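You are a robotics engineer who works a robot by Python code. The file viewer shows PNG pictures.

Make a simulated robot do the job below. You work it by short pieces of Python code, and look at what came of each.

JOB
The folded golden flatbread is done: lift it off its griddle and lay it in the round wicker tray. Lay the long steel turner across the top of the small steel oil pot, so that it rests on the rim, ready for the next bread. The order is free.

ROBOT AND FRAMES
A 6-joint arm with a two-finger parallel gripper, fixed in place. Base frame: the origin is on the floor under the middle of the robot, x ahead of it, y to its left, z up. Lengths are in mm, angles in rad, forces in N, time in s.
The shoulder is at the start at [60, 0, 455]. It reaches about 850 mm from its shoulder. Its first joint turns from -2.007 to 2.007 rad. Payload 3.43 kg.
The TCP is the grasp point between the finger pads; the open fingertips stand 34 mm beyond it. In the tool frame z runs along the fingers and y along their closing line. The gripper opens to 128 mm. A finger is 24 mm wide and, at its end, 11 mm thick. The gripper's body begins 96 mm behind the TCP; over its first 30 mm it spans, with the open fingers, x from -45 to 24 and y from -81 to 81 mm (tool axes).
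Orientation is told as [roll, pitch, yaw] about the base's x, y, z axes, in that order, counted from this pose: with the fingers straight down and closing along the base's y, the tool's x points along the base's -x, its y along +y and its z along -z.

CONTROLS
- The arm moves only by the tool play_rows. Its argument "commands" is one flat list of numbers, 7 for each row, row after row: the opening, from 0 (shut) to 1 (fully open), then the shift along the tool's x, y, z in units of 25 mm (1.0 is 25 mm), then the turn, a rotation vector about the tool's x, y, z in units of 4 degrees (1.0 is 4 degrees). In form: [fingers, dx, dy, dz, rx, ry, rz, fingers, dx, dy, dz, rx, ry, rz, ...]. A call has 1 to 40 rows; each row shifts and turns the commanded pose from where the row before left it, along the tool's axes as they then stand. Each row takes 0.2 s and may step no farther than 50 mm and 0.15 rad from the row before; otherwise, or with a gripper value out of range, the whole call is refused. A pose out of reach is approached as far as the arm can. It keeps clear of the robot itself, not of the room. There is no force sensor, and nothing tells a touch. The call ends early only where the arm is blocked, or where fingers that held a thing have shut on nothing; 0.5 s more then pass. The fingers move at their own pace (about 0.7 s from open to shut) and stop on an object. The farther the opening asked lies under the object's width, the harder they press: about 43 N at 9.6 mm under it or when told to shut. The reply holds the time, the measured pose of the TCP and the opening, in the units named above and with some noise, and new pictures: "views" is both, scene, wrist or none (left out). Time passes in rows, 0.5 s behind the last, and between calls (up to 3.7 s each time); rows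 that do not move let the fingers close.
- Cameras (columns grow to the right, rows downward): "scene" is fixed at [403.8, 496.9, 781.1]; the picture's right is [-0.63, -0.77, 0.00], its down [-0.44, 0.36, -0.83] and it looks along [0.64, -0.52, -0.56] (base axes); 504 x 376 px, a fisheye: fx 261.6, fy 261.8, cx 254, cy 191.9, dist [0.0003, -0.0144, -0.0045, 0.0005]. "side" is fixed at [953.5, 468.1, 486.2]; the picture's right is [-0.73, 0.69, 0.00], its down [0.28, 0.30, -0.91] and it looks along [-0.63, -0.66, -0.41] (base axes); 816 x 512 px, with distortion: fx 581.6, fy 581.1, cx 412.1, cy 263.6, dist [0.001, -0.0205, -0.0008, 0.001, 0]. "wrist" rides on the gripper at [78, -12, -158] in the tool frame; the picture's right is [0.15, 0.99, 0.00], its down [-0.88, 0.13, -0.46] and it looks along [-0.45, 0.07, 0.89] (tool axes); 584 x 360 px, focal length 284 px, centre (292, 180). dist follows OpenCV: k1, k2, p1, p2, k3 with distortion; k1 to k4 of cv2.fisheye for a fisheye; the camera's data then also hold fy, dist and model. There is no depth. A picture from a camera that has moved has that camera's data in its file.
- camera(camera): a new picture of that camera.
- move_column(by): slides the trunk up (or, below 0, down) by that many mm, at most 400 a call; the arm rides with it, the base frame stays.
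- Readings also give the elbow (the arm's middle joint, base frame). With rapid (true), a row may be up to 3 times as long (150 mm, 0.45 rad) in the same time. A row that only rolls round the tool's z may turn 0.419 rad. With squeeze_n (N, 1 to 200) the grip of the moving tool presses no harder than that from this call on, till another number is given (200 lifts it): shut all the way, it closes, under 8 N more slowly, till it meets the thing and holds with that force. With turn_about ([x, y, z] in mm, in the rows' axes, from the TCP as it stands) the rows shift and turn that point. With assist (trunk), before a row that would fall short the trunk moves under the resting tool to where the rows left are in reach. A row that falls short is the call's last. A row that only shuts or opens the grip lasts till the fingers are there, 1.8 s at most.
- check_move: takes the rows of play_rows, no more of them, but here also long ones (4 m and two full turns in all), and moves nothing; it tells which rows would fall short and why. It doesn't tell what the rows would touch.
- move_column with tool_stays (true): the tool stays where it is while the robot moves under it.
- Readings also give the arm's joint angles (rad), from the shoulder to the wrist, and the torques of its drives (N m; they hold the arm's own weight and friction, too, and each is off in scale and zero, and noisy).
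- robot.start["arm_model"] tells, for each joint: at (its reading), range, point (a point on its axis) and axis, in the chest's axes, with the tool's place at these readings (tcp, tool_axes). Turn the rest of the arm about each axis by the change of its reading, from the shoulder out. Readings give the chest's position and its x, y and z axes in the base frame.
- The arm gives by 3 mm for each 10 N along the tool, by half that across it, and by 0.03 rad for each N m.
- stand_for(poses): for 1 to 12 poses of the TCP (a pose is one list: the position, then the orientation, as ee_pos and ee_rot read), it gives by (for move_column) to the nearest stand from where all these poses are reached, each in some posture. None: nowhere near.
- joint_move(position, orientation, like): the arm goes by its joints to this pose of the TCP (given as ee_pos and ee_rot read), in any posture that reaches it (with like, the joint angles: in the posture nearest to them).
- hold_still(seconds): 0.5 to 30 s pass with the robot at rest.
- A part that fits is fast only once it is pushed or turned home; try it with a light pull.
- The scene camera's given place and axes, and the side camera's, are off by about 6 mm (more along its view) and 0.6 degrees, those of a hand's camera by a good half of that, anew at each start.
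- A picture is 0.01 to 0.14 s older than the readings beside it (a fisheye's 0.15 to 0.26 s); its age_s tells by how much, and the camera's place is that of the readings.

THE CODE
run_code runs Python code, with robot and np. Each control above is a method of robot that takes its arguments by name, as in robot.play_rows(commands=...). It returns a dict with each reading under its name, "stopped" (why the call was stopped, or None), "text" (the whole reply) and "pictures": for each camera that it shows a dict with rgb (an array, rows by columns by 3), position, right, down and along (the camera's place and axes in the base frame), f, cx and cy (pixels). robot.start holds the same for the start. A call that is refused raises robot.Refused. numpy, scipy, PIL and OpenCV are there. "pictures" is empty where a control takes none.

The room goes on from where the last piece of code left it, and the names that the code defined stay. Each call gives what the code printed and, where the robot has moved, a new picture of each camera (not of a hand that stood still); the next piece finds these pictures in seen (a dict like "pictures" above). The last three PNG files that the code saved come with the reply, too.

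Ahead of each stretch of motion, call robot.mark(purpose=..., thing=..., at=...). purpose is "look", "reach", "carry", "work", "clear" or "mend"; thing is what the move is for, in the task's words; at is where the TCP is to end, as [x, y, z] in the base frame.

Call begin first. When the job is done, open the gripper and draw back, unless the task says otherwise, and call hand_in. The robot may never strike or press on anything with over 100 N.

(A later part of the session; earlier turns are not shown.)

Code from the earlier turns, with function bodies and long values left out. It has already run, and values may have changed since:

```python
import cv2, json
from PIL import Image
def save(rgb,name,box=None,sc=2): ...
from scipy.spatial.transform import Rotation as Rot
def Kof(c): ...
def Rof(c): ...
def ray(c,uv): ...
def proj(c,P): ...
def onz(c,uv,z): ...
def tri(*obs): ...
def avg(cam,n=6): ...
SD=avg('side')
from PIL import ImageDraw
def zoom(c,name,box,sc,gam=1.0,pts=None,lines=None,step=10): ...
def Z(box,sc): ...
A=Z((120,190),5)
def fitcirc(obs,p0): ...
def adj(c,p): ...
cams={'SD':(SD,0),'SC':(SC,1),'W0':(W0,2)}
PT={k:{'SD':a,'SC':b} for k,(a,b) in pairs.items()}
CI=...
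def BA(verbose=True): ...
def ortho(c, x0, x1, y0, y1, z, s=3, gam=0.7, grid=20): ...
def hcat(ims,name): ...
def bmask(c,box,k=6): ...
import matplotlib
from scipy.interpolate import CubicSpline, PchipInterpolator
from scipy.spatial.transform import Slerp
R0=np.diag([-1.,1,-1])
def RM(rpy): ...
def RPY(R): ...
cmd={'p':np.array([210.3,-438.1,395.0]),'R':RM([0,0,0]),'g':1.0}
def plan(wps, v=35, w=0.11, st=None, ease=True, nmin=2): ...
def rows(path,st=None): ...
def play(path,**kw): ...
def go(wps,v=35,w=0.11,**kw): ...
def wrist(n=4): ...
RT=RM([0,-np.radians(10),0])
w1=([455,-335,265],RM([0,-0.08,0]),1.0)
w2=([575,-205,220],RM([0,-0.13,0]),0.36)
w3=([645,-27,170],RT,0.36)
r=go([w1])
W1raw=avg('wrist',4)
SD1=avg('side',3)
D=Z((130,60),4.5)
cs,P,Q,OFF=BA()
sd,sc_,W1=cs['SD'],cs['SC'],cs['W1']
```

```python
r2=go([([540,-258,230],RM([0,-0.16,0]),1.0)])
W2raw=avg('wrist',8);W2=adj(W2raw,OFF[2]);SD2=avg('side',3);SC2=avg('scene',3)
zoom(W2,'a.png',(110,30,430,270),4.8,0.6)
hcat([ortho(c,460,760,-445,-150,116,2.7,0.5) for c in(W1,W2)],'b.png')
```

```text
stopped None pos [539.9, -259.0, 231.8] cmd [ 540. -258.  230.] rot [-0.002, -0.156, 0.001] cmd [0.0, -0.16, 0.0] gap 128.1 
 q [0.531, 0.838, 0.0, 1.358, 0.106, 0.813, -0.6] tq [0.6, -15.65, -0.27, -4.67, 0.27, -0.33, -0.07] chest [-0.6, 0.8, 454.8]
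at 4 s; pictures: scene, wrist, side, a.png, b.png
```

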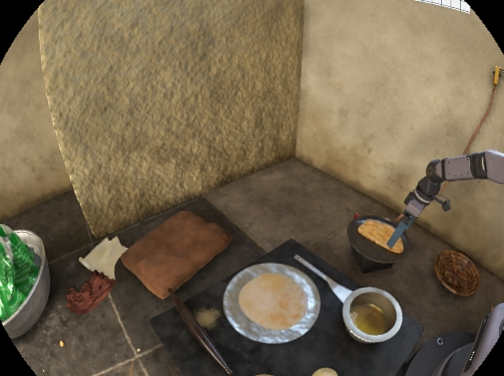

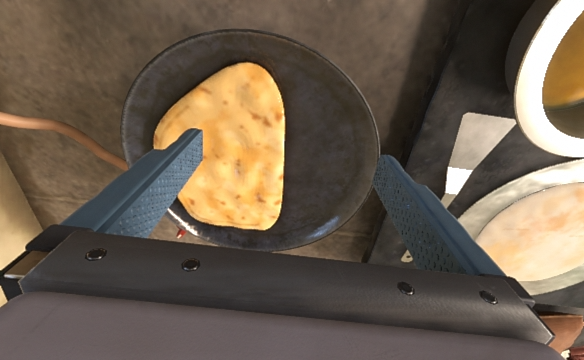

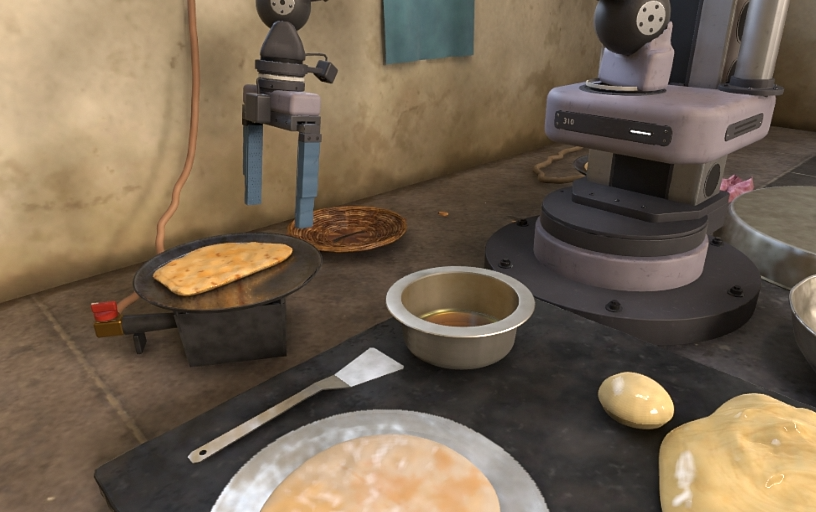

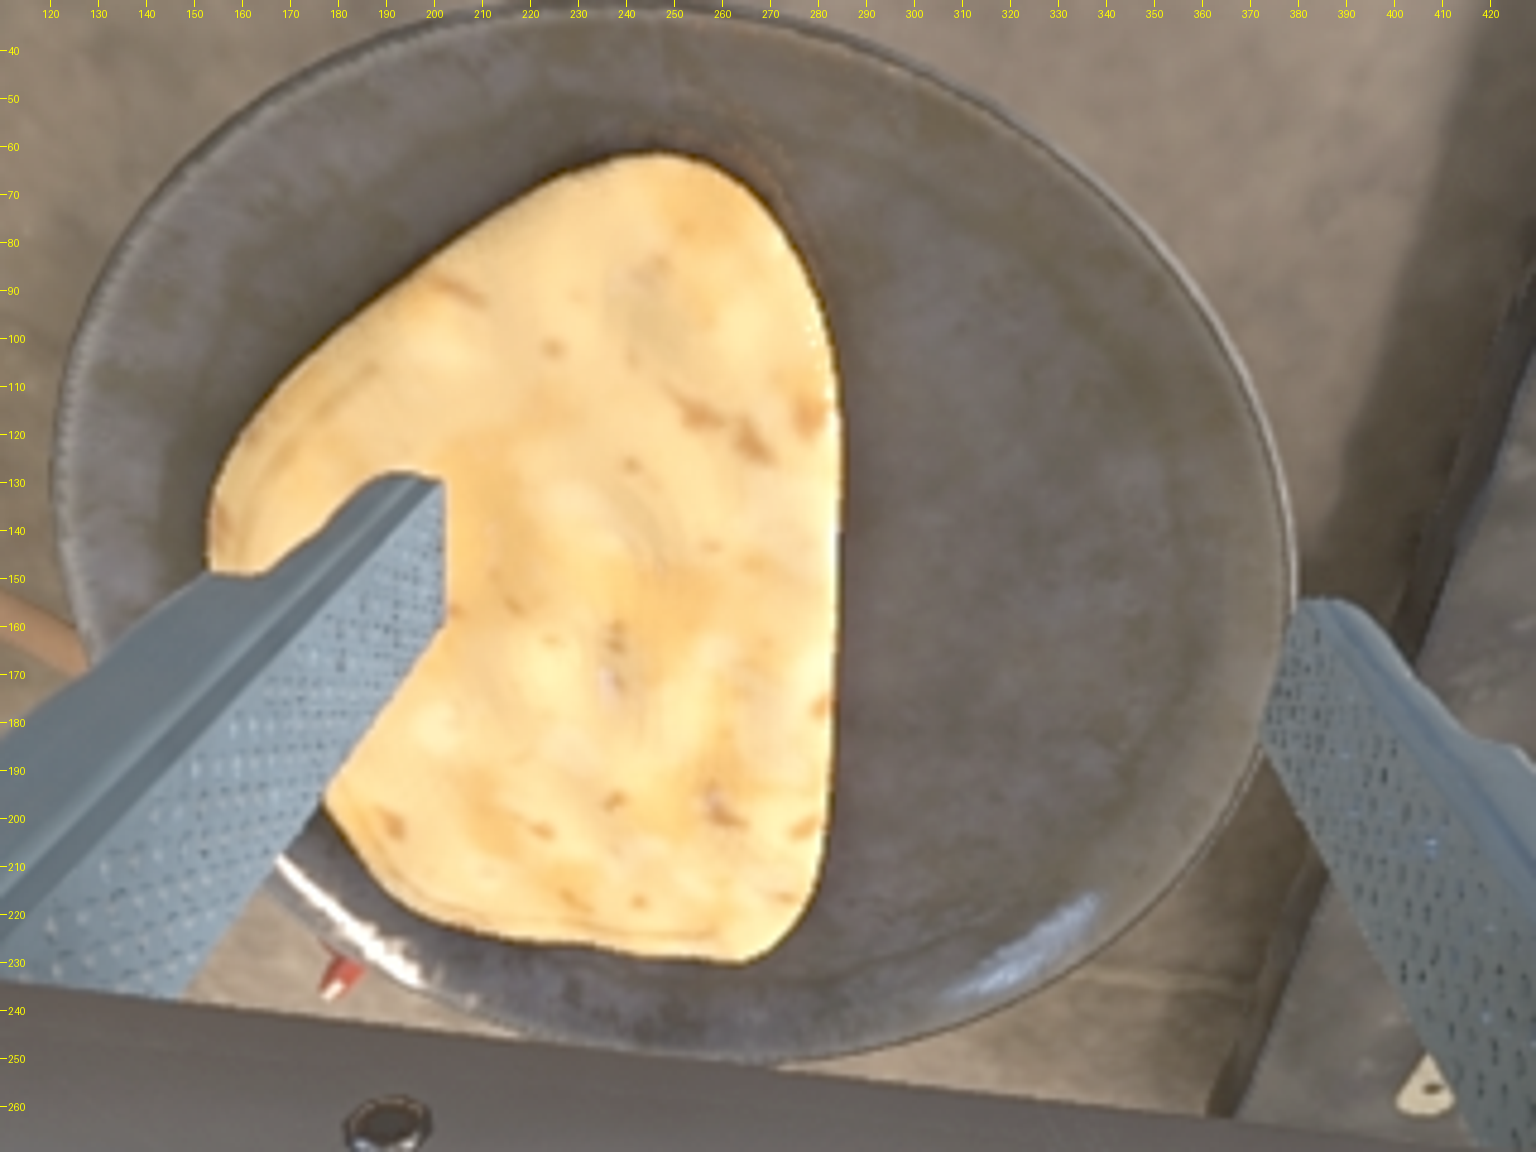

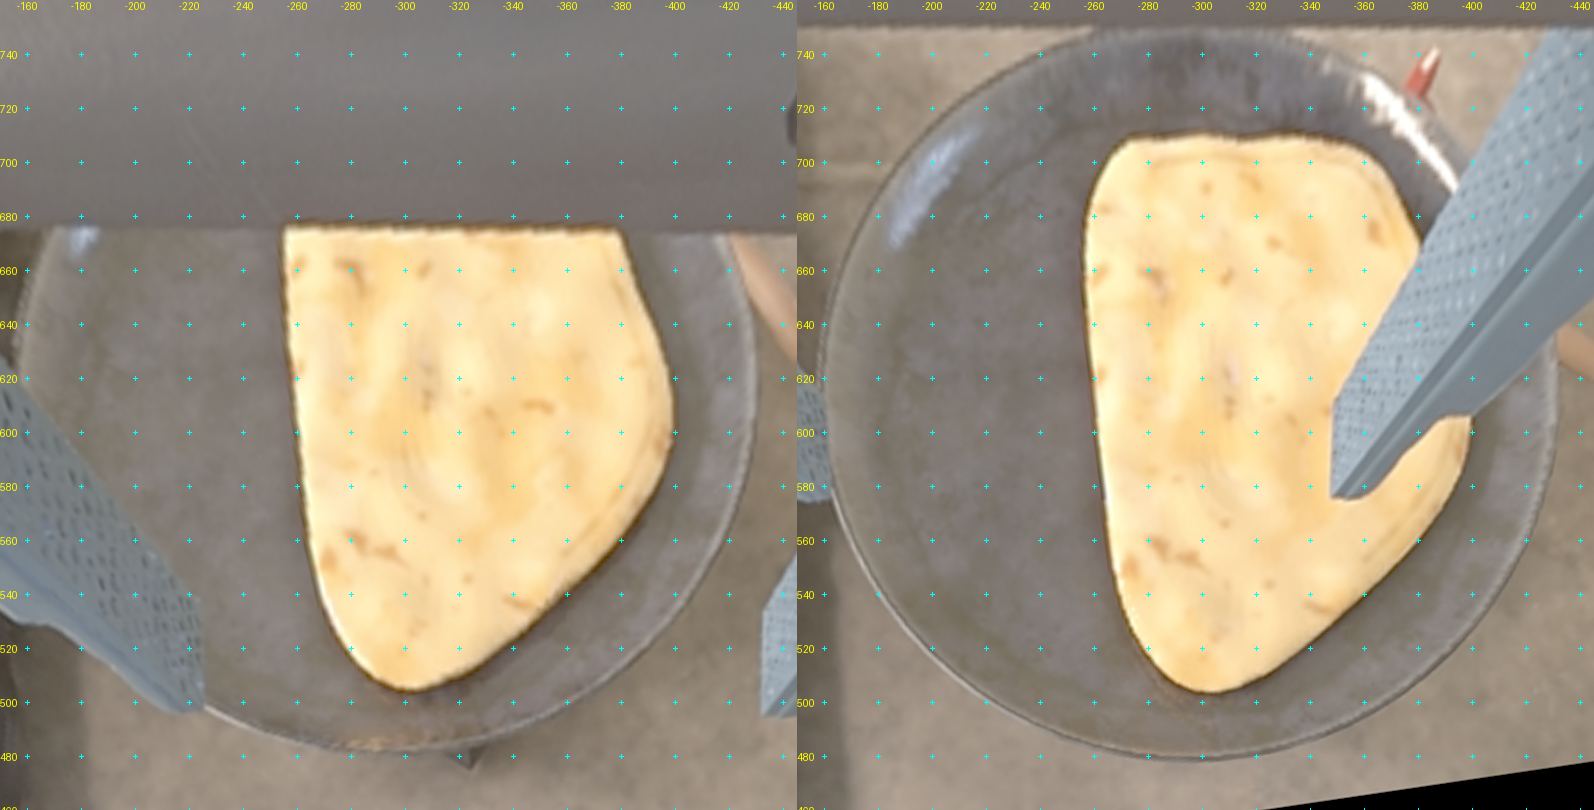

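```python
E=Z((110,30),4.8)
cams['W2']=(W2raw,2)
CI['griddle'][0]['W2']=[E(*p) for p in [(88,660),(50,470),(90,300),(200,158),(400,38),(900,57),(1100,175),(1235,340),(1296,550),(1240,790),(1100,955),(900,1050),(700,1062),(520,1030)]]
PT['s2']['W2']=E(698,413);PT['s3']['W2']=E(752,443);PT['s4']['W2']=E(808,413);PT['s5']['W2']=E(821,707);PT['s6']['W2']=E(802,827);PT['s7']['W2']=E(614,800)
G=Z((140,230),10)
PT['s8']={'SD':G(471,404),'W2':E(541,830)};PT['s9']={'SD':G(403,508),'W2':E(638,902)};PT['s10']={'SD':G(1226,180),'W2':E(553,348),'W1':D(729,539)}
PT['hole']['W2']=E(1432,1088)
cs,P,Q,OFF=BA();sd,sc_,W1,W2=cs['SD'],cs['SC'],cs['W1'],cs['W2']
from scipy.ndimage import gaussian_filter as gf
def patch(c,x0,x1,y0,y1,z):
    X,Y=np.meshgrid(np.arange(x0,x1,.7),np.arange(y0,y1,.7),indexing='ij')
    uv=proj(c,np.c_[X.ravel(),Y.ravel(),np.full(X.size,z)]).reshape(*X.shape,2).astype(np.float32)
    o=cv2.remap(c['rgb'].astype(np.float32),uv[...,0],uv[...,1],cv2.INTER_CUBIC).mean(2)
    o=gf(o,1.5)-gf(o,7);return (o-o.mean())/o.std()
def sweep(a,b,box,zs):
    s=[(patch(a,*box,z)*patch(b,*box,z)).mean() for z in zs];i=int(np.argmax(s));return zs[i],round(float(s[i]),2)
for n,box in {'floor1':(550,610,-250,-205),'floor2':(600,660,-248,-200),'floor3':(570,650,-225,-187),'bread':(535,590,-335,-280),'bread2':(590,660,-335,-270),'lip':(484,499,-325,-265),'lip2':(505,530,-385,-350)}.items():
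    print(n,sweep(W1,W2,box,np.arange(95,135,.5)))
hcat([ortho(c,460,760,-445,-150,117,2.7,0.8) for c in(sd,W2)],'a.png')
def fingerlines(p,R,gap,L=40):
    out=[]
    for s in(-1,1):
        c=[np.array([x,s*(gap/2+y),34]) for x,y in[(-12,0),(12,0),(12,11),(-12,11),(-12,0)]]
        out.append([p+R@a for a in c])
        for a in c[:4]: out.append([p+R@a,p+R@(a-[0,0,L])])
    return out
def fl(c,r): return [proj(c,L) for L in fingerlines(np.array(r['ee_pos']),RM(r['ee_rot']),r['finger_gap'])]
zoom(adj(SD2,OFF[0]),'b.png',(225,170,335,245),10,0.7,lines=fl(sd,r2))
```

```text
[[ 1.1 -1.6  5.1 13.   6.5 -7.8]
 [-1.2  1.2 -2.   1.4  3.   8.2]
 [-0.4 -0.9 -1.1  0.1 -1.9 -1.8]]
hole [792.  -26.9  56.3] [-0.   0.1  0.5 -0.   0.1  0.1]
neckL [645.  -19.7  64.6] [ 0.2  0.2  0.2 -1.3]
neckR [646.9 -31.1  68.8] [ 0.   0.   0.  -0.1]
heelL [611.9  -7.9  57.1] [-0.1 -0.1 -0.2  0.7]
heelR [611.2 -43.   56.4] [ 0.1  0.1  0.1 -0.3]
slabcorner [882.5 -78.6  56.3] [ 0.1  0.1  0.1 -0.4]
stove [ 589.3 -199.6   -0.2] [-0.  -0.1 -0.2  0.1]
bolt [ 184.8 -111.1   45.7] [ 0.2 -0.1 -0.1  0.  -0.2  0.1]
slab2 [ 267.3 -112.6   51.9] [ 0.3  0.3 -0.1  0.2]
barA [ 280.4 -506.     5.2] [-1.1 -0.1  0.5 -0.4]
barB [ 191.  -503.4    2.4] [-1.8 -0.1  0.5 -0.4]
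s1 [ 604.7 -349.8  121.6] [-0.1 -0.   0.  -0.1]
s2 [ 550.7 -295.2  121.2] [ 0.  -0.1  0.  -0.8 -0.   0.5]
s3 [ 554.6 -283.9  122.4] [-0.1 -0.1 -0.  -0.5  0.1  0.3]
s4 [ 546.9 -273.4  121.2] [-1.6 -0.3  0.1 -0.9  0.3  0.1]
s5 [ 618.1 -261.9  119.8] [-0.1 -0.1 -0.4 -0.3  0.4  0.1]
s6 [ 654.6 -262.2  120.7] [ 0.1 -0.1 -0.4 -0.6  0.3  0.6]
s7 [ 651.4 -308.   123.1] [-0.  -0.1  0.1 -0.7 -0.   0.4]
s8 [ 664.4 -325.8  122.2] [ 0.4  0.2 -0.2  0.3]
s9 [ 685.6 -301.3  121.2] [ 0.3  0.2 -0.2  0.2]
s10 [ 541.2 -323.8  122.1] [-0.1 -0.  -0.2  0.3  0.3 -0.5]
kn SD [ 1.1 -0.4]
kn SD [ 0.5 -0.6]
kn SD [-0.3 -0.3]
kn SD [ 0.2 -0.3]
kn W0 [0.6 0.8]
kn W0 [ 0.1 -0.5]
kn W0 [-0.5 -0.3]
kn W0 [-0.7 -0.1]
kn SC [-0.  -0.7]
kn SC [0.1 0. ]
griddle [ 611.5 -294.1  122.1  134.2] rms 0.6
pot [445.8  14.6 125.7  97.2] rms 0.52
tray [ 237.2 -505.3   26.2  131.7] rms 0.75
foot [  1.3  -0.9  43.6 238.6] rms 0.5
plate [717.9 167.5  58.6 155.6] rms 0.68
floor1 (np.float64(117.0), 0.94)
floor2 (np.float64(118.0), 0.9)
floor3 (np.float64(118.0), 0.89)
bread (np.float64(124.0), 0.94)
bread2 (np.float64(124.0), 0.89)
lip (np.float64(120.0), 0.71)
lip2 (np.float64(121.5), 0.75)
at 4 s; pictures: a.png, b.png
```

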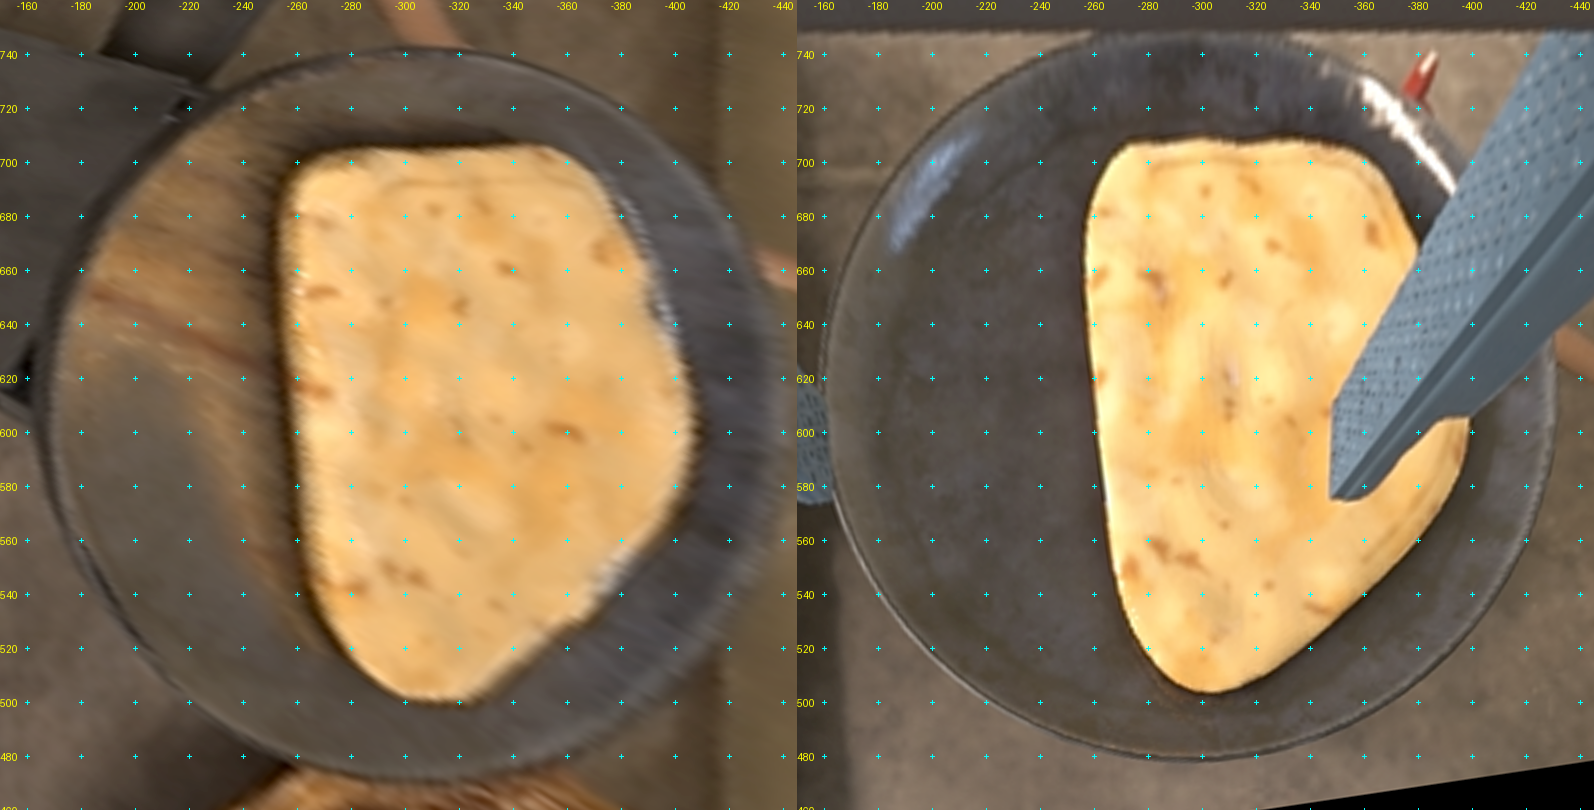

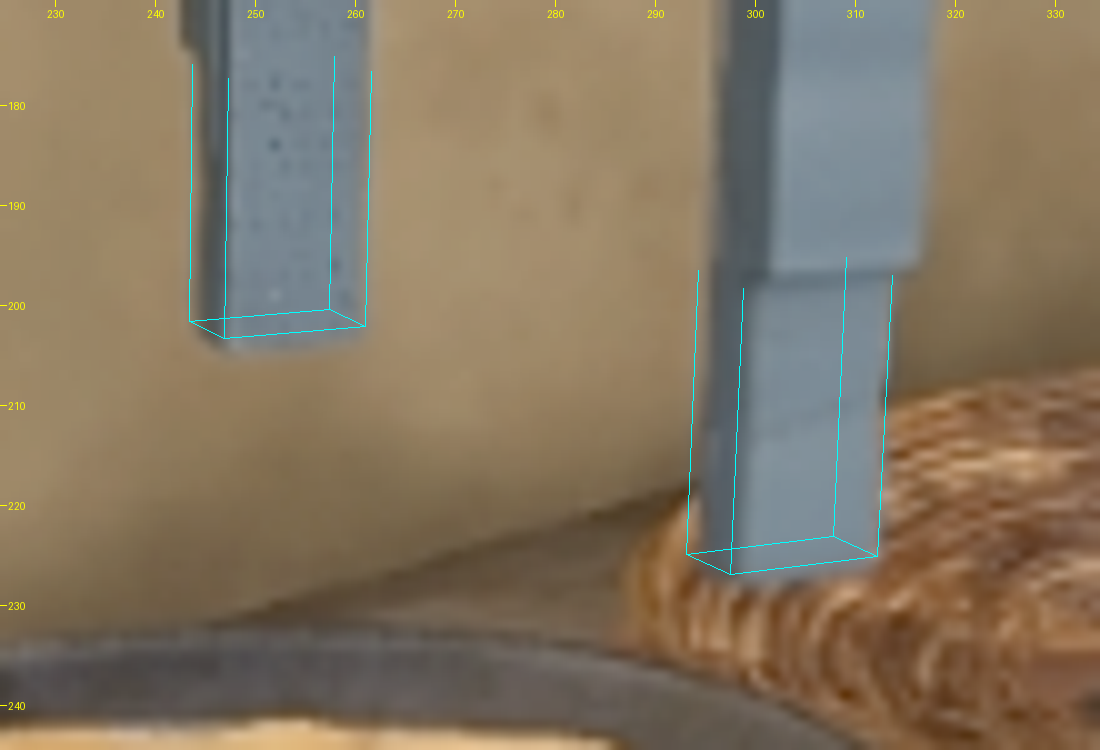

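```python
r3=go([([630,-60,190],RT,0.4),([647,-26,135],RT,0.34)])
W3raw=avg('wrist',6);W3=adj(W3raw,OFF[2]);SD3=avg('side',3);SC3=avg('scene',3)
tl=[[537,4,56.5],[537,-57,56.5],[611.5,-43.5,56.5],[647,-34,67],[807,-36,57.5],[807,-17,57.5],[647,-18,67],[611.5,-8,56.5],[537,4,56.5]]
zoom(W3,'a.png',(150,0,450,280),4,0.7,lines=[proj(W3,tl)]+fl(W3,r3))
zoom(adj(SD3,OFF[0]),'b.png',(230,300,410,430),8,0.7,lines=fl(sd,r3)+[proj(sd,tl)])
```

```text
stopped None pos [647.3, -25.5, 132.5] cmd [647. -26. 135.] rot [-0.004, -0.17, -0.004] cmd [0.0, -0.175, 0.0] gap 44.5 
 q [0.045, 1.161, 0.0, 1.08, 0.007, 0.73, -0.045] tq [0.14, -17.11, -0.74, -4.87, 0.21, -0.25, -0.03] chest [-0.6, 0.8, 454.8]
at 7 s; pictures: scene, wrist, side, a.png, b.png
```

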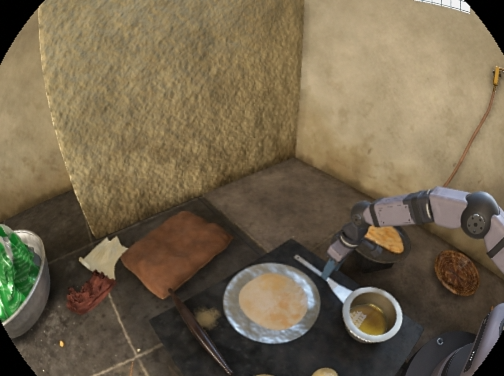

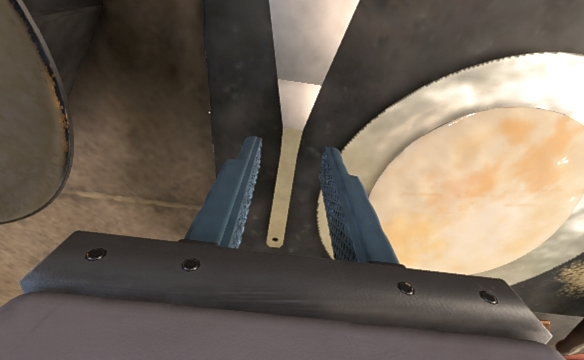

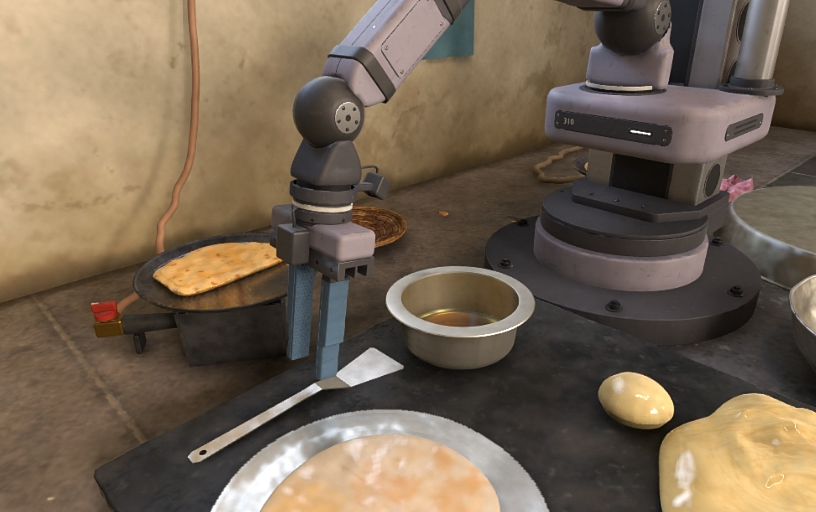

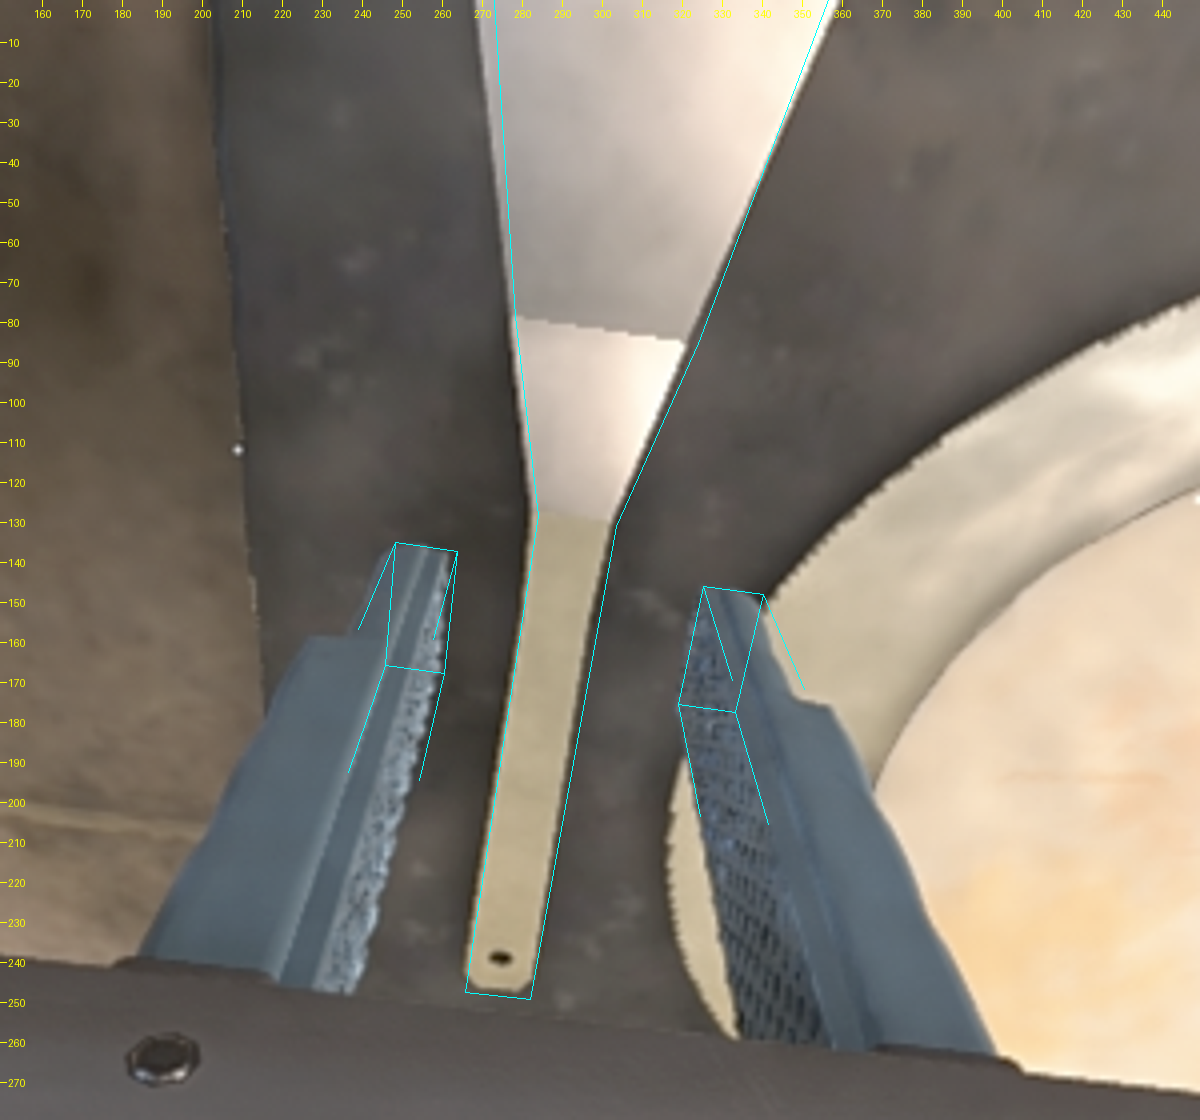

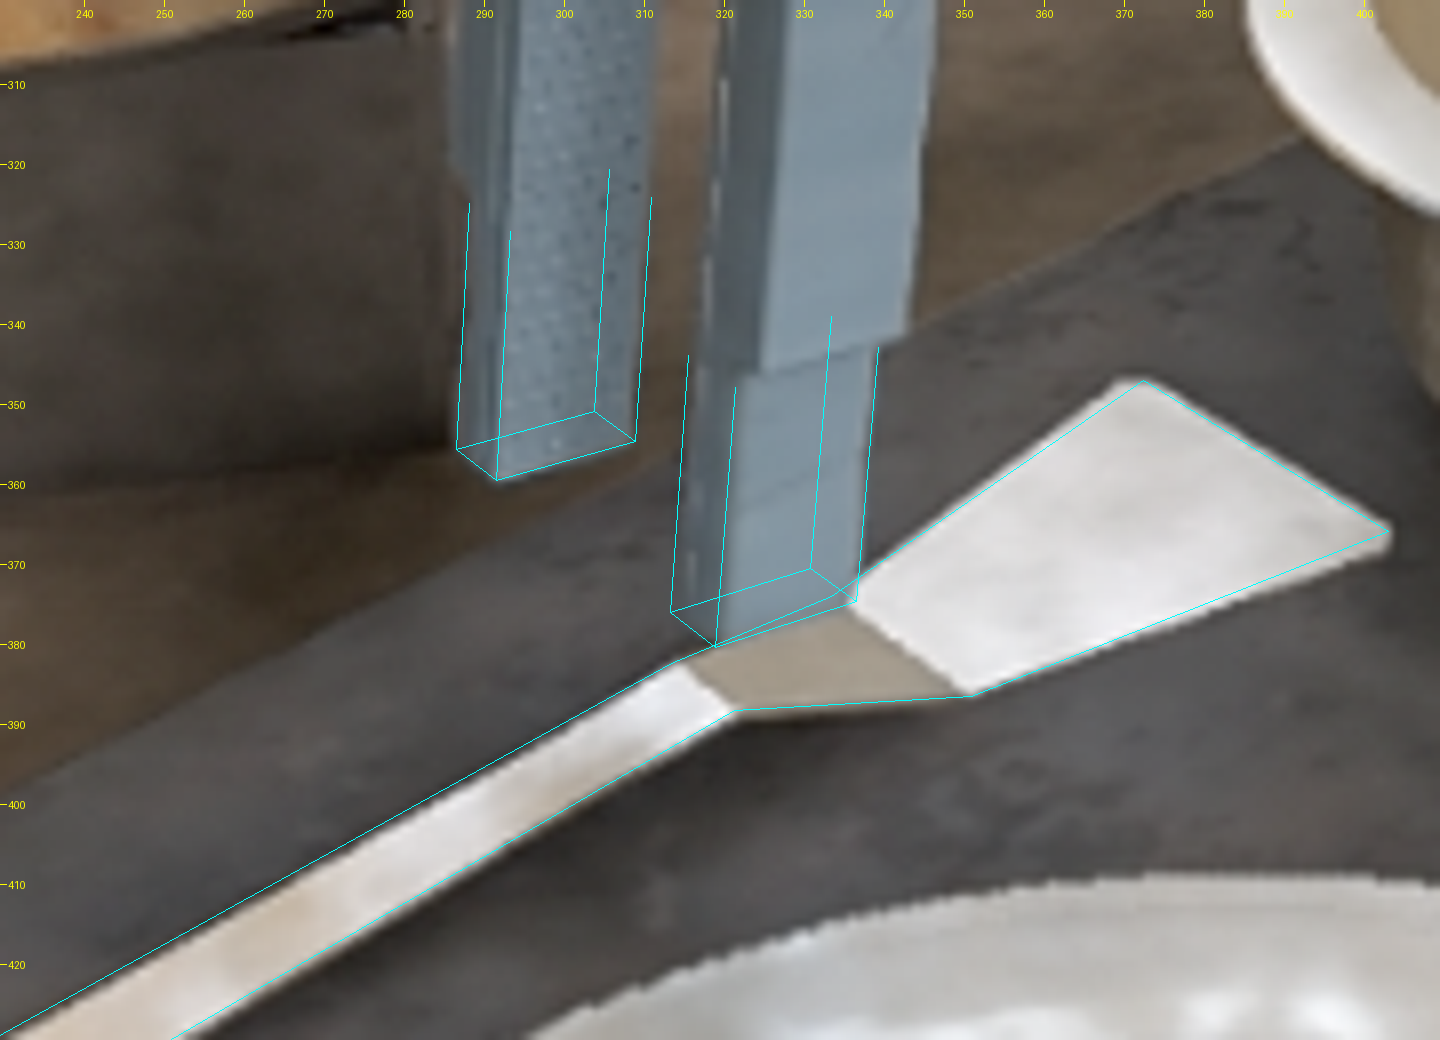

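```python
print([robot.camera(camera='wrist')['pictures']['wrist']['position'] for i in range(3)])
robot.mark(purpose='reach',thing='long steel turner',at=[655,-26.5,94.5])
pa=plan([([655,-26.5,94.5],RT,0.32)],v=16)
pa+=[(pa[-1][0],RT,0.0)]*2
r4=play(pa,squeeze_n=25)
W4=wrist(3);SD4=adj(avg('side',3),OFF[0])
zoom(W4,'a.png',(150,0,450,280),4,0.7,lines=[proj(W4,tl)])
zoom(SD4,'b.png',(230,300,410,430),8,0.7,lines=fl(sd,r4)+[proj(sd,tl)])
```

```text
[array([543.6, -36.3, 275.8]), array([543.6, -36.3, 275.8]), array([543.6, -36.3, 275.8])]
stopped None pos [654.8, -25.3, 93.7] cmd [655.  -26.5  94.5] rot [0.005, -0.175, 0.003] cmd [0.0, -0.175, 0.0] gap 15.4 
 q [0.047, 1.285, 0.0, 0.969, 0.017, 0.716, -0.061] tq [-0.03, -17.51, -0.66, -4.83, 0.02, -0.38, 0.07] chest [-0.6, 0.8, 454.8]
at 10 s; pictures: scene, wrist, side, a.png, b.png
```

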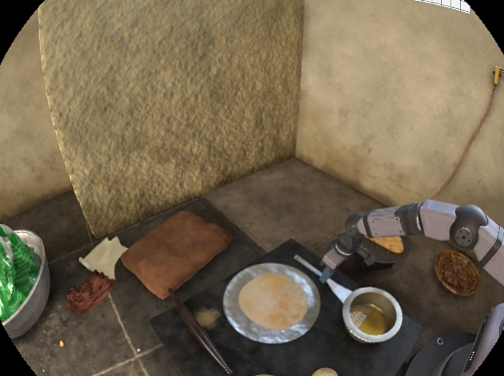

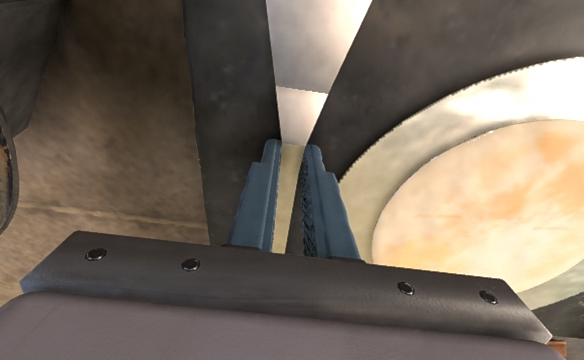

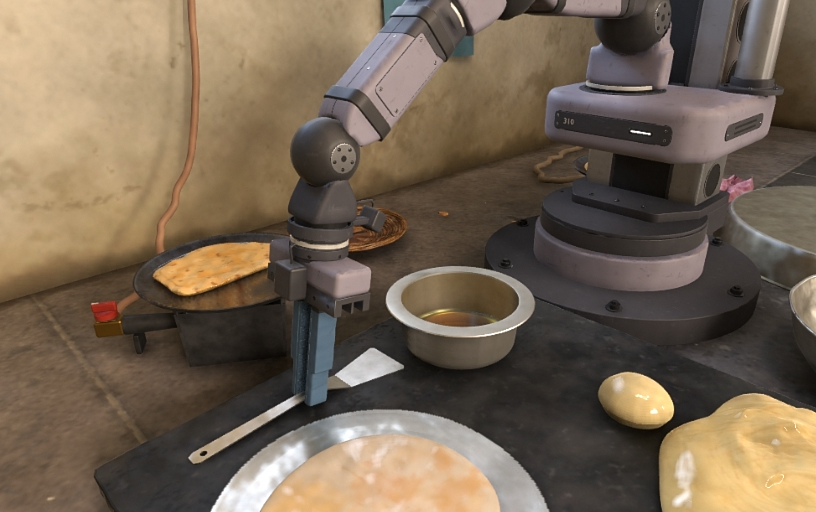

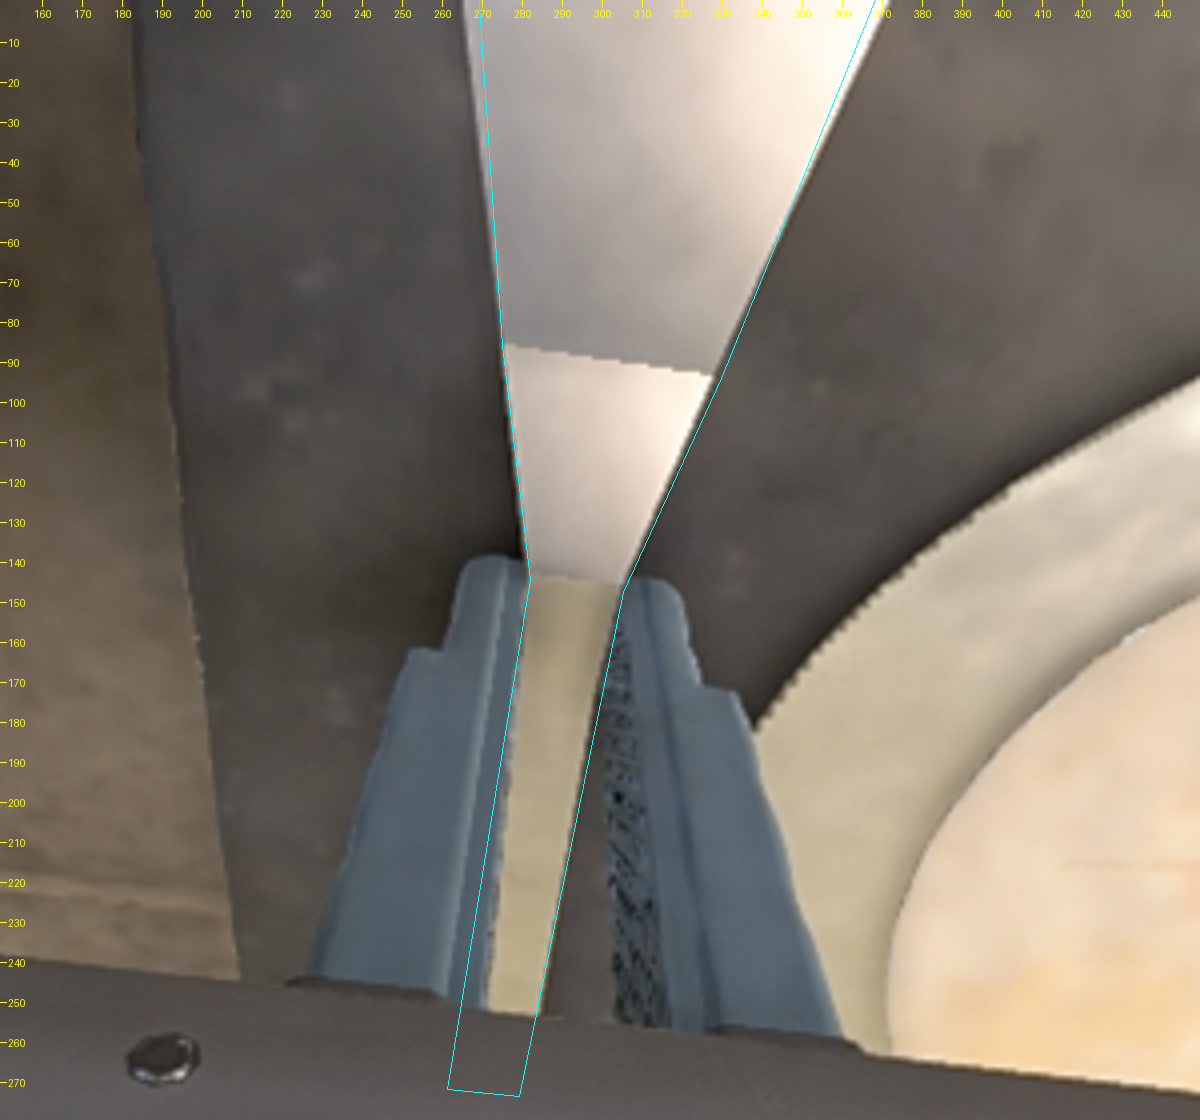

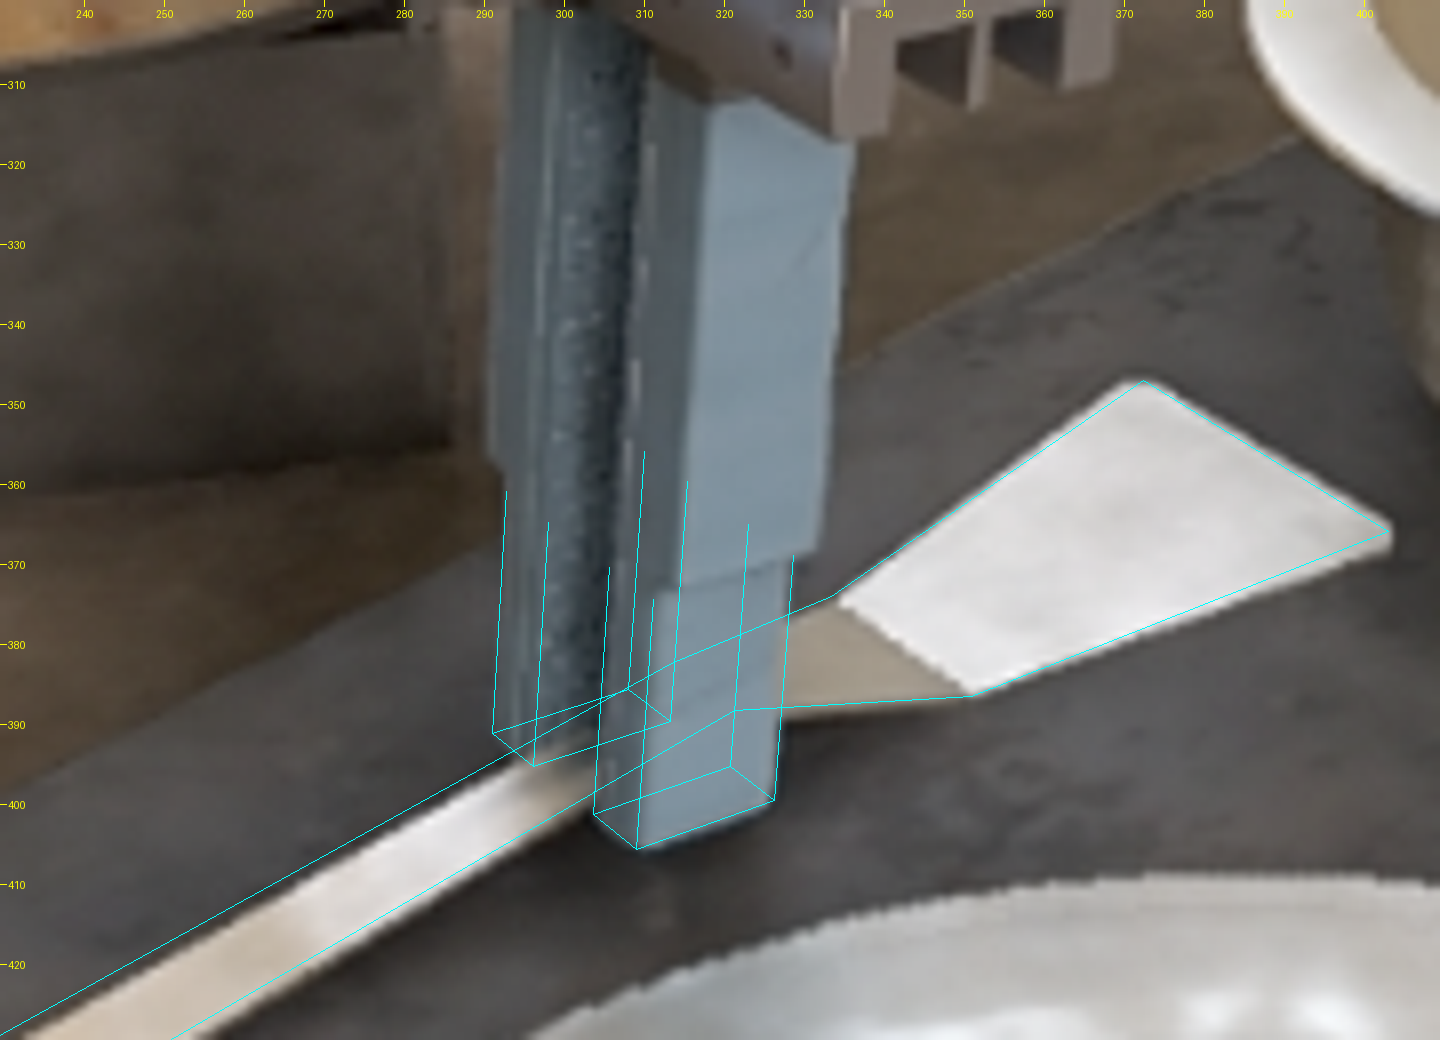

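```python
RT2=RM([0,-np.radians(9),0])
robot.mark(purpose='carry',thing='long steel turner',at=[446,14.6,164.5])
pa=plan([([672,-31,138],RT,0),([670,-30,190],RT,0),([580,-8,208],RT,0),([465,12,200],RT2,0),([446,14.6,182],RT2,0)],v=24)
print(robot.check_move(commands=rows(pa))['text'])
r5=play(pa)
W5raw=avg('wrist',3);W5=adj(W5raw,OFF[2]);SD5=adj(avg('side',3),OFF[0])
def circ(q,r=None,z=None):
    t=np.linspace(0,2*np.pi,73);r=r or q[3];return np.c_[q[0]+r*np.cos(t),q[1]+r*np.sin(t),np.full(73,z or q[2])]
tl_t=(np.array(tl)-[655,-26,94])@RT
tlw=tl_t@RM(r5['ee_rot']).T+r5['ee_pos']
zoom(W5,'a.png',(80,0,520,280),3,0.9,lines=[proj(W5,tlw),proj(W5,circ(Q['pot']))])
zoom(SD5,'b.png',(310,220,560,380),6,0.9,lines=[proj(sd,tlw),proj(sd,circ(Q['pot']))])
```

```text
every row is in reach
stopped None pos [443.5, 14.8, 182.0] cmd [446.   14.6 182. ] rot [-0.004, -0.153, 0.004] cmd [0.0, -0.157, 0.0] gap 15.4 
 q [-0.047, 0.55, 0.0, 2.152, -0.035, 0.286, 0.077] tq [0.72, -10.74, -0.69, -3.1, 0.2, -0.26, -0.05] chest [-0.6, 0.8, 454.8]
at 13 s; pictures: scene, wrist, side, a.png, b.png
```

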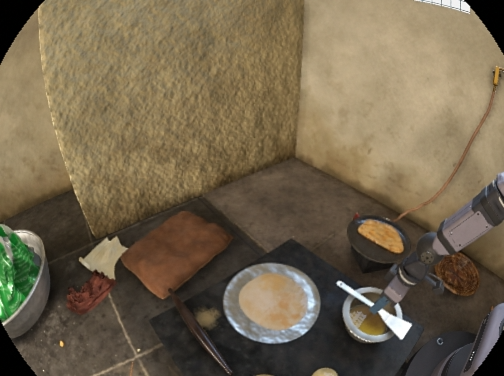

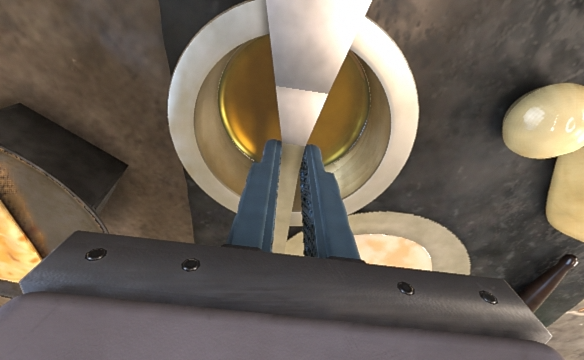

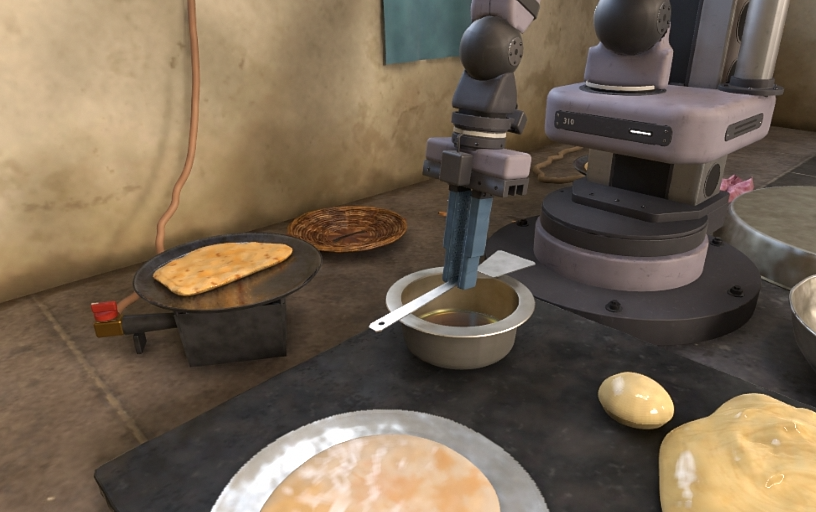

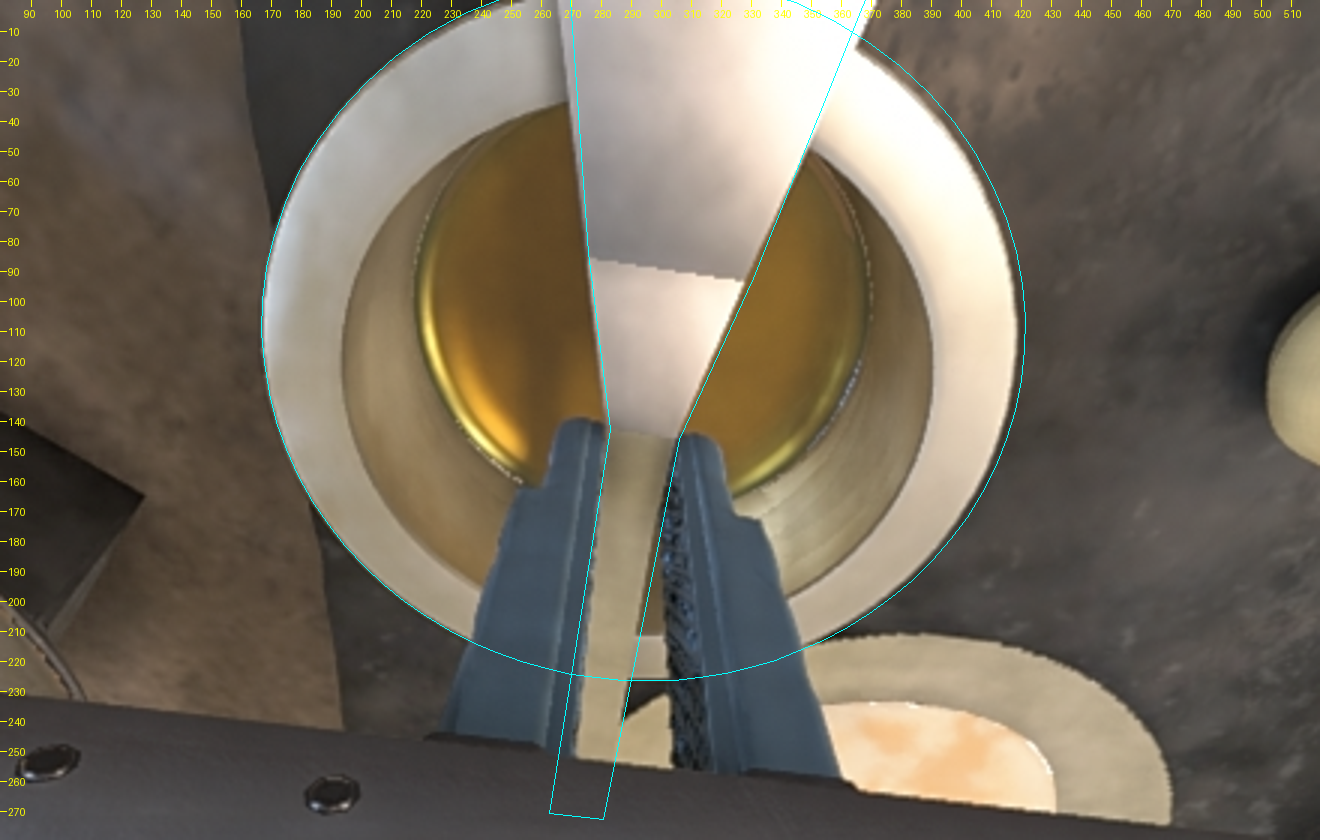

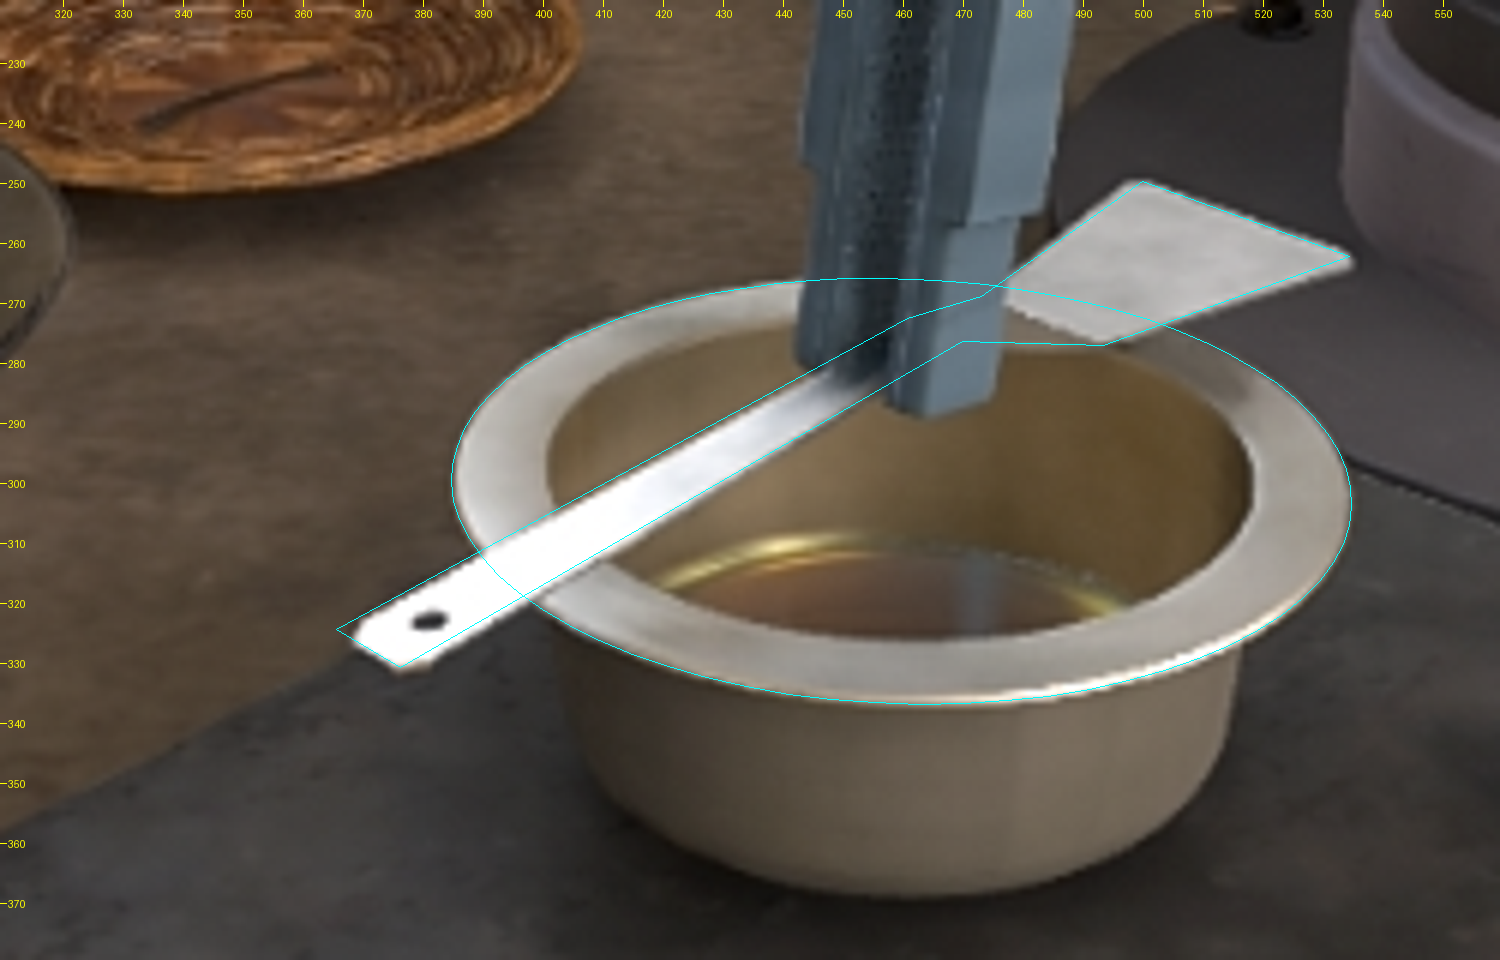

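```python
p=np.array([446,14.6,0.])
pa=[(p+[0,0,z],RT2,0.0) for z in (175,168.5,165,163.5)]
r6=play(pa)
SD6=adj(avg('side',3),OFF[0])
robot.mark(purpose='clear',thing='long steel turner',at=[443,14.6,215])
pa=[(p+[0,0,163.5],RT2,0.27)]+[(p+[dx,0,z],RT2,0.27) for dx,z in ((0,170),(-1,187),(-2,205),(-3,215))]
r7=play(pa)
SD7=adj(avg('side',3),OFF[0]);W7=wrist(3)
zoom(SD6,'a.png',(310,220,560,380),5,0.9)
zoom(SD7,'b.png',(310,220,560,380),5,0.9)
```

```text
stopped None pos [446.1, 15.0, 164.1] cmd [446.   14.6 163.5] rot [-0.004, -0.149, 0.001] cmd [0.0, -0.157, 0.0] gap 15.4 
 q [-0.047, 0.609, 0.0, 2.133, -0.042, 0.251, 0.086] tq [0.35, -10.29, -0.59, -2.97, 0.22, -0.24, -0.03] chest [-0.6, 0.8, 454.9]
stopped None pos [442.7, 15.5, 213.5] cmd [443.   14.6 215. ] rot [0.003, -0.154, 0.004] cmd [0.0, -0.157, 0.0] gap 34.6 
 q [-0.04, 0.452, 0.0, 2.159, -0.009, 0.375, 0.047] tq [0.44, -10.13, -0.53, -3.79, 0.13, -0.19, -0.04] chest [-0.6, 0.8, 454.8]
at 16 s; pictures: scene, wrist, side, a.png, b.png
```

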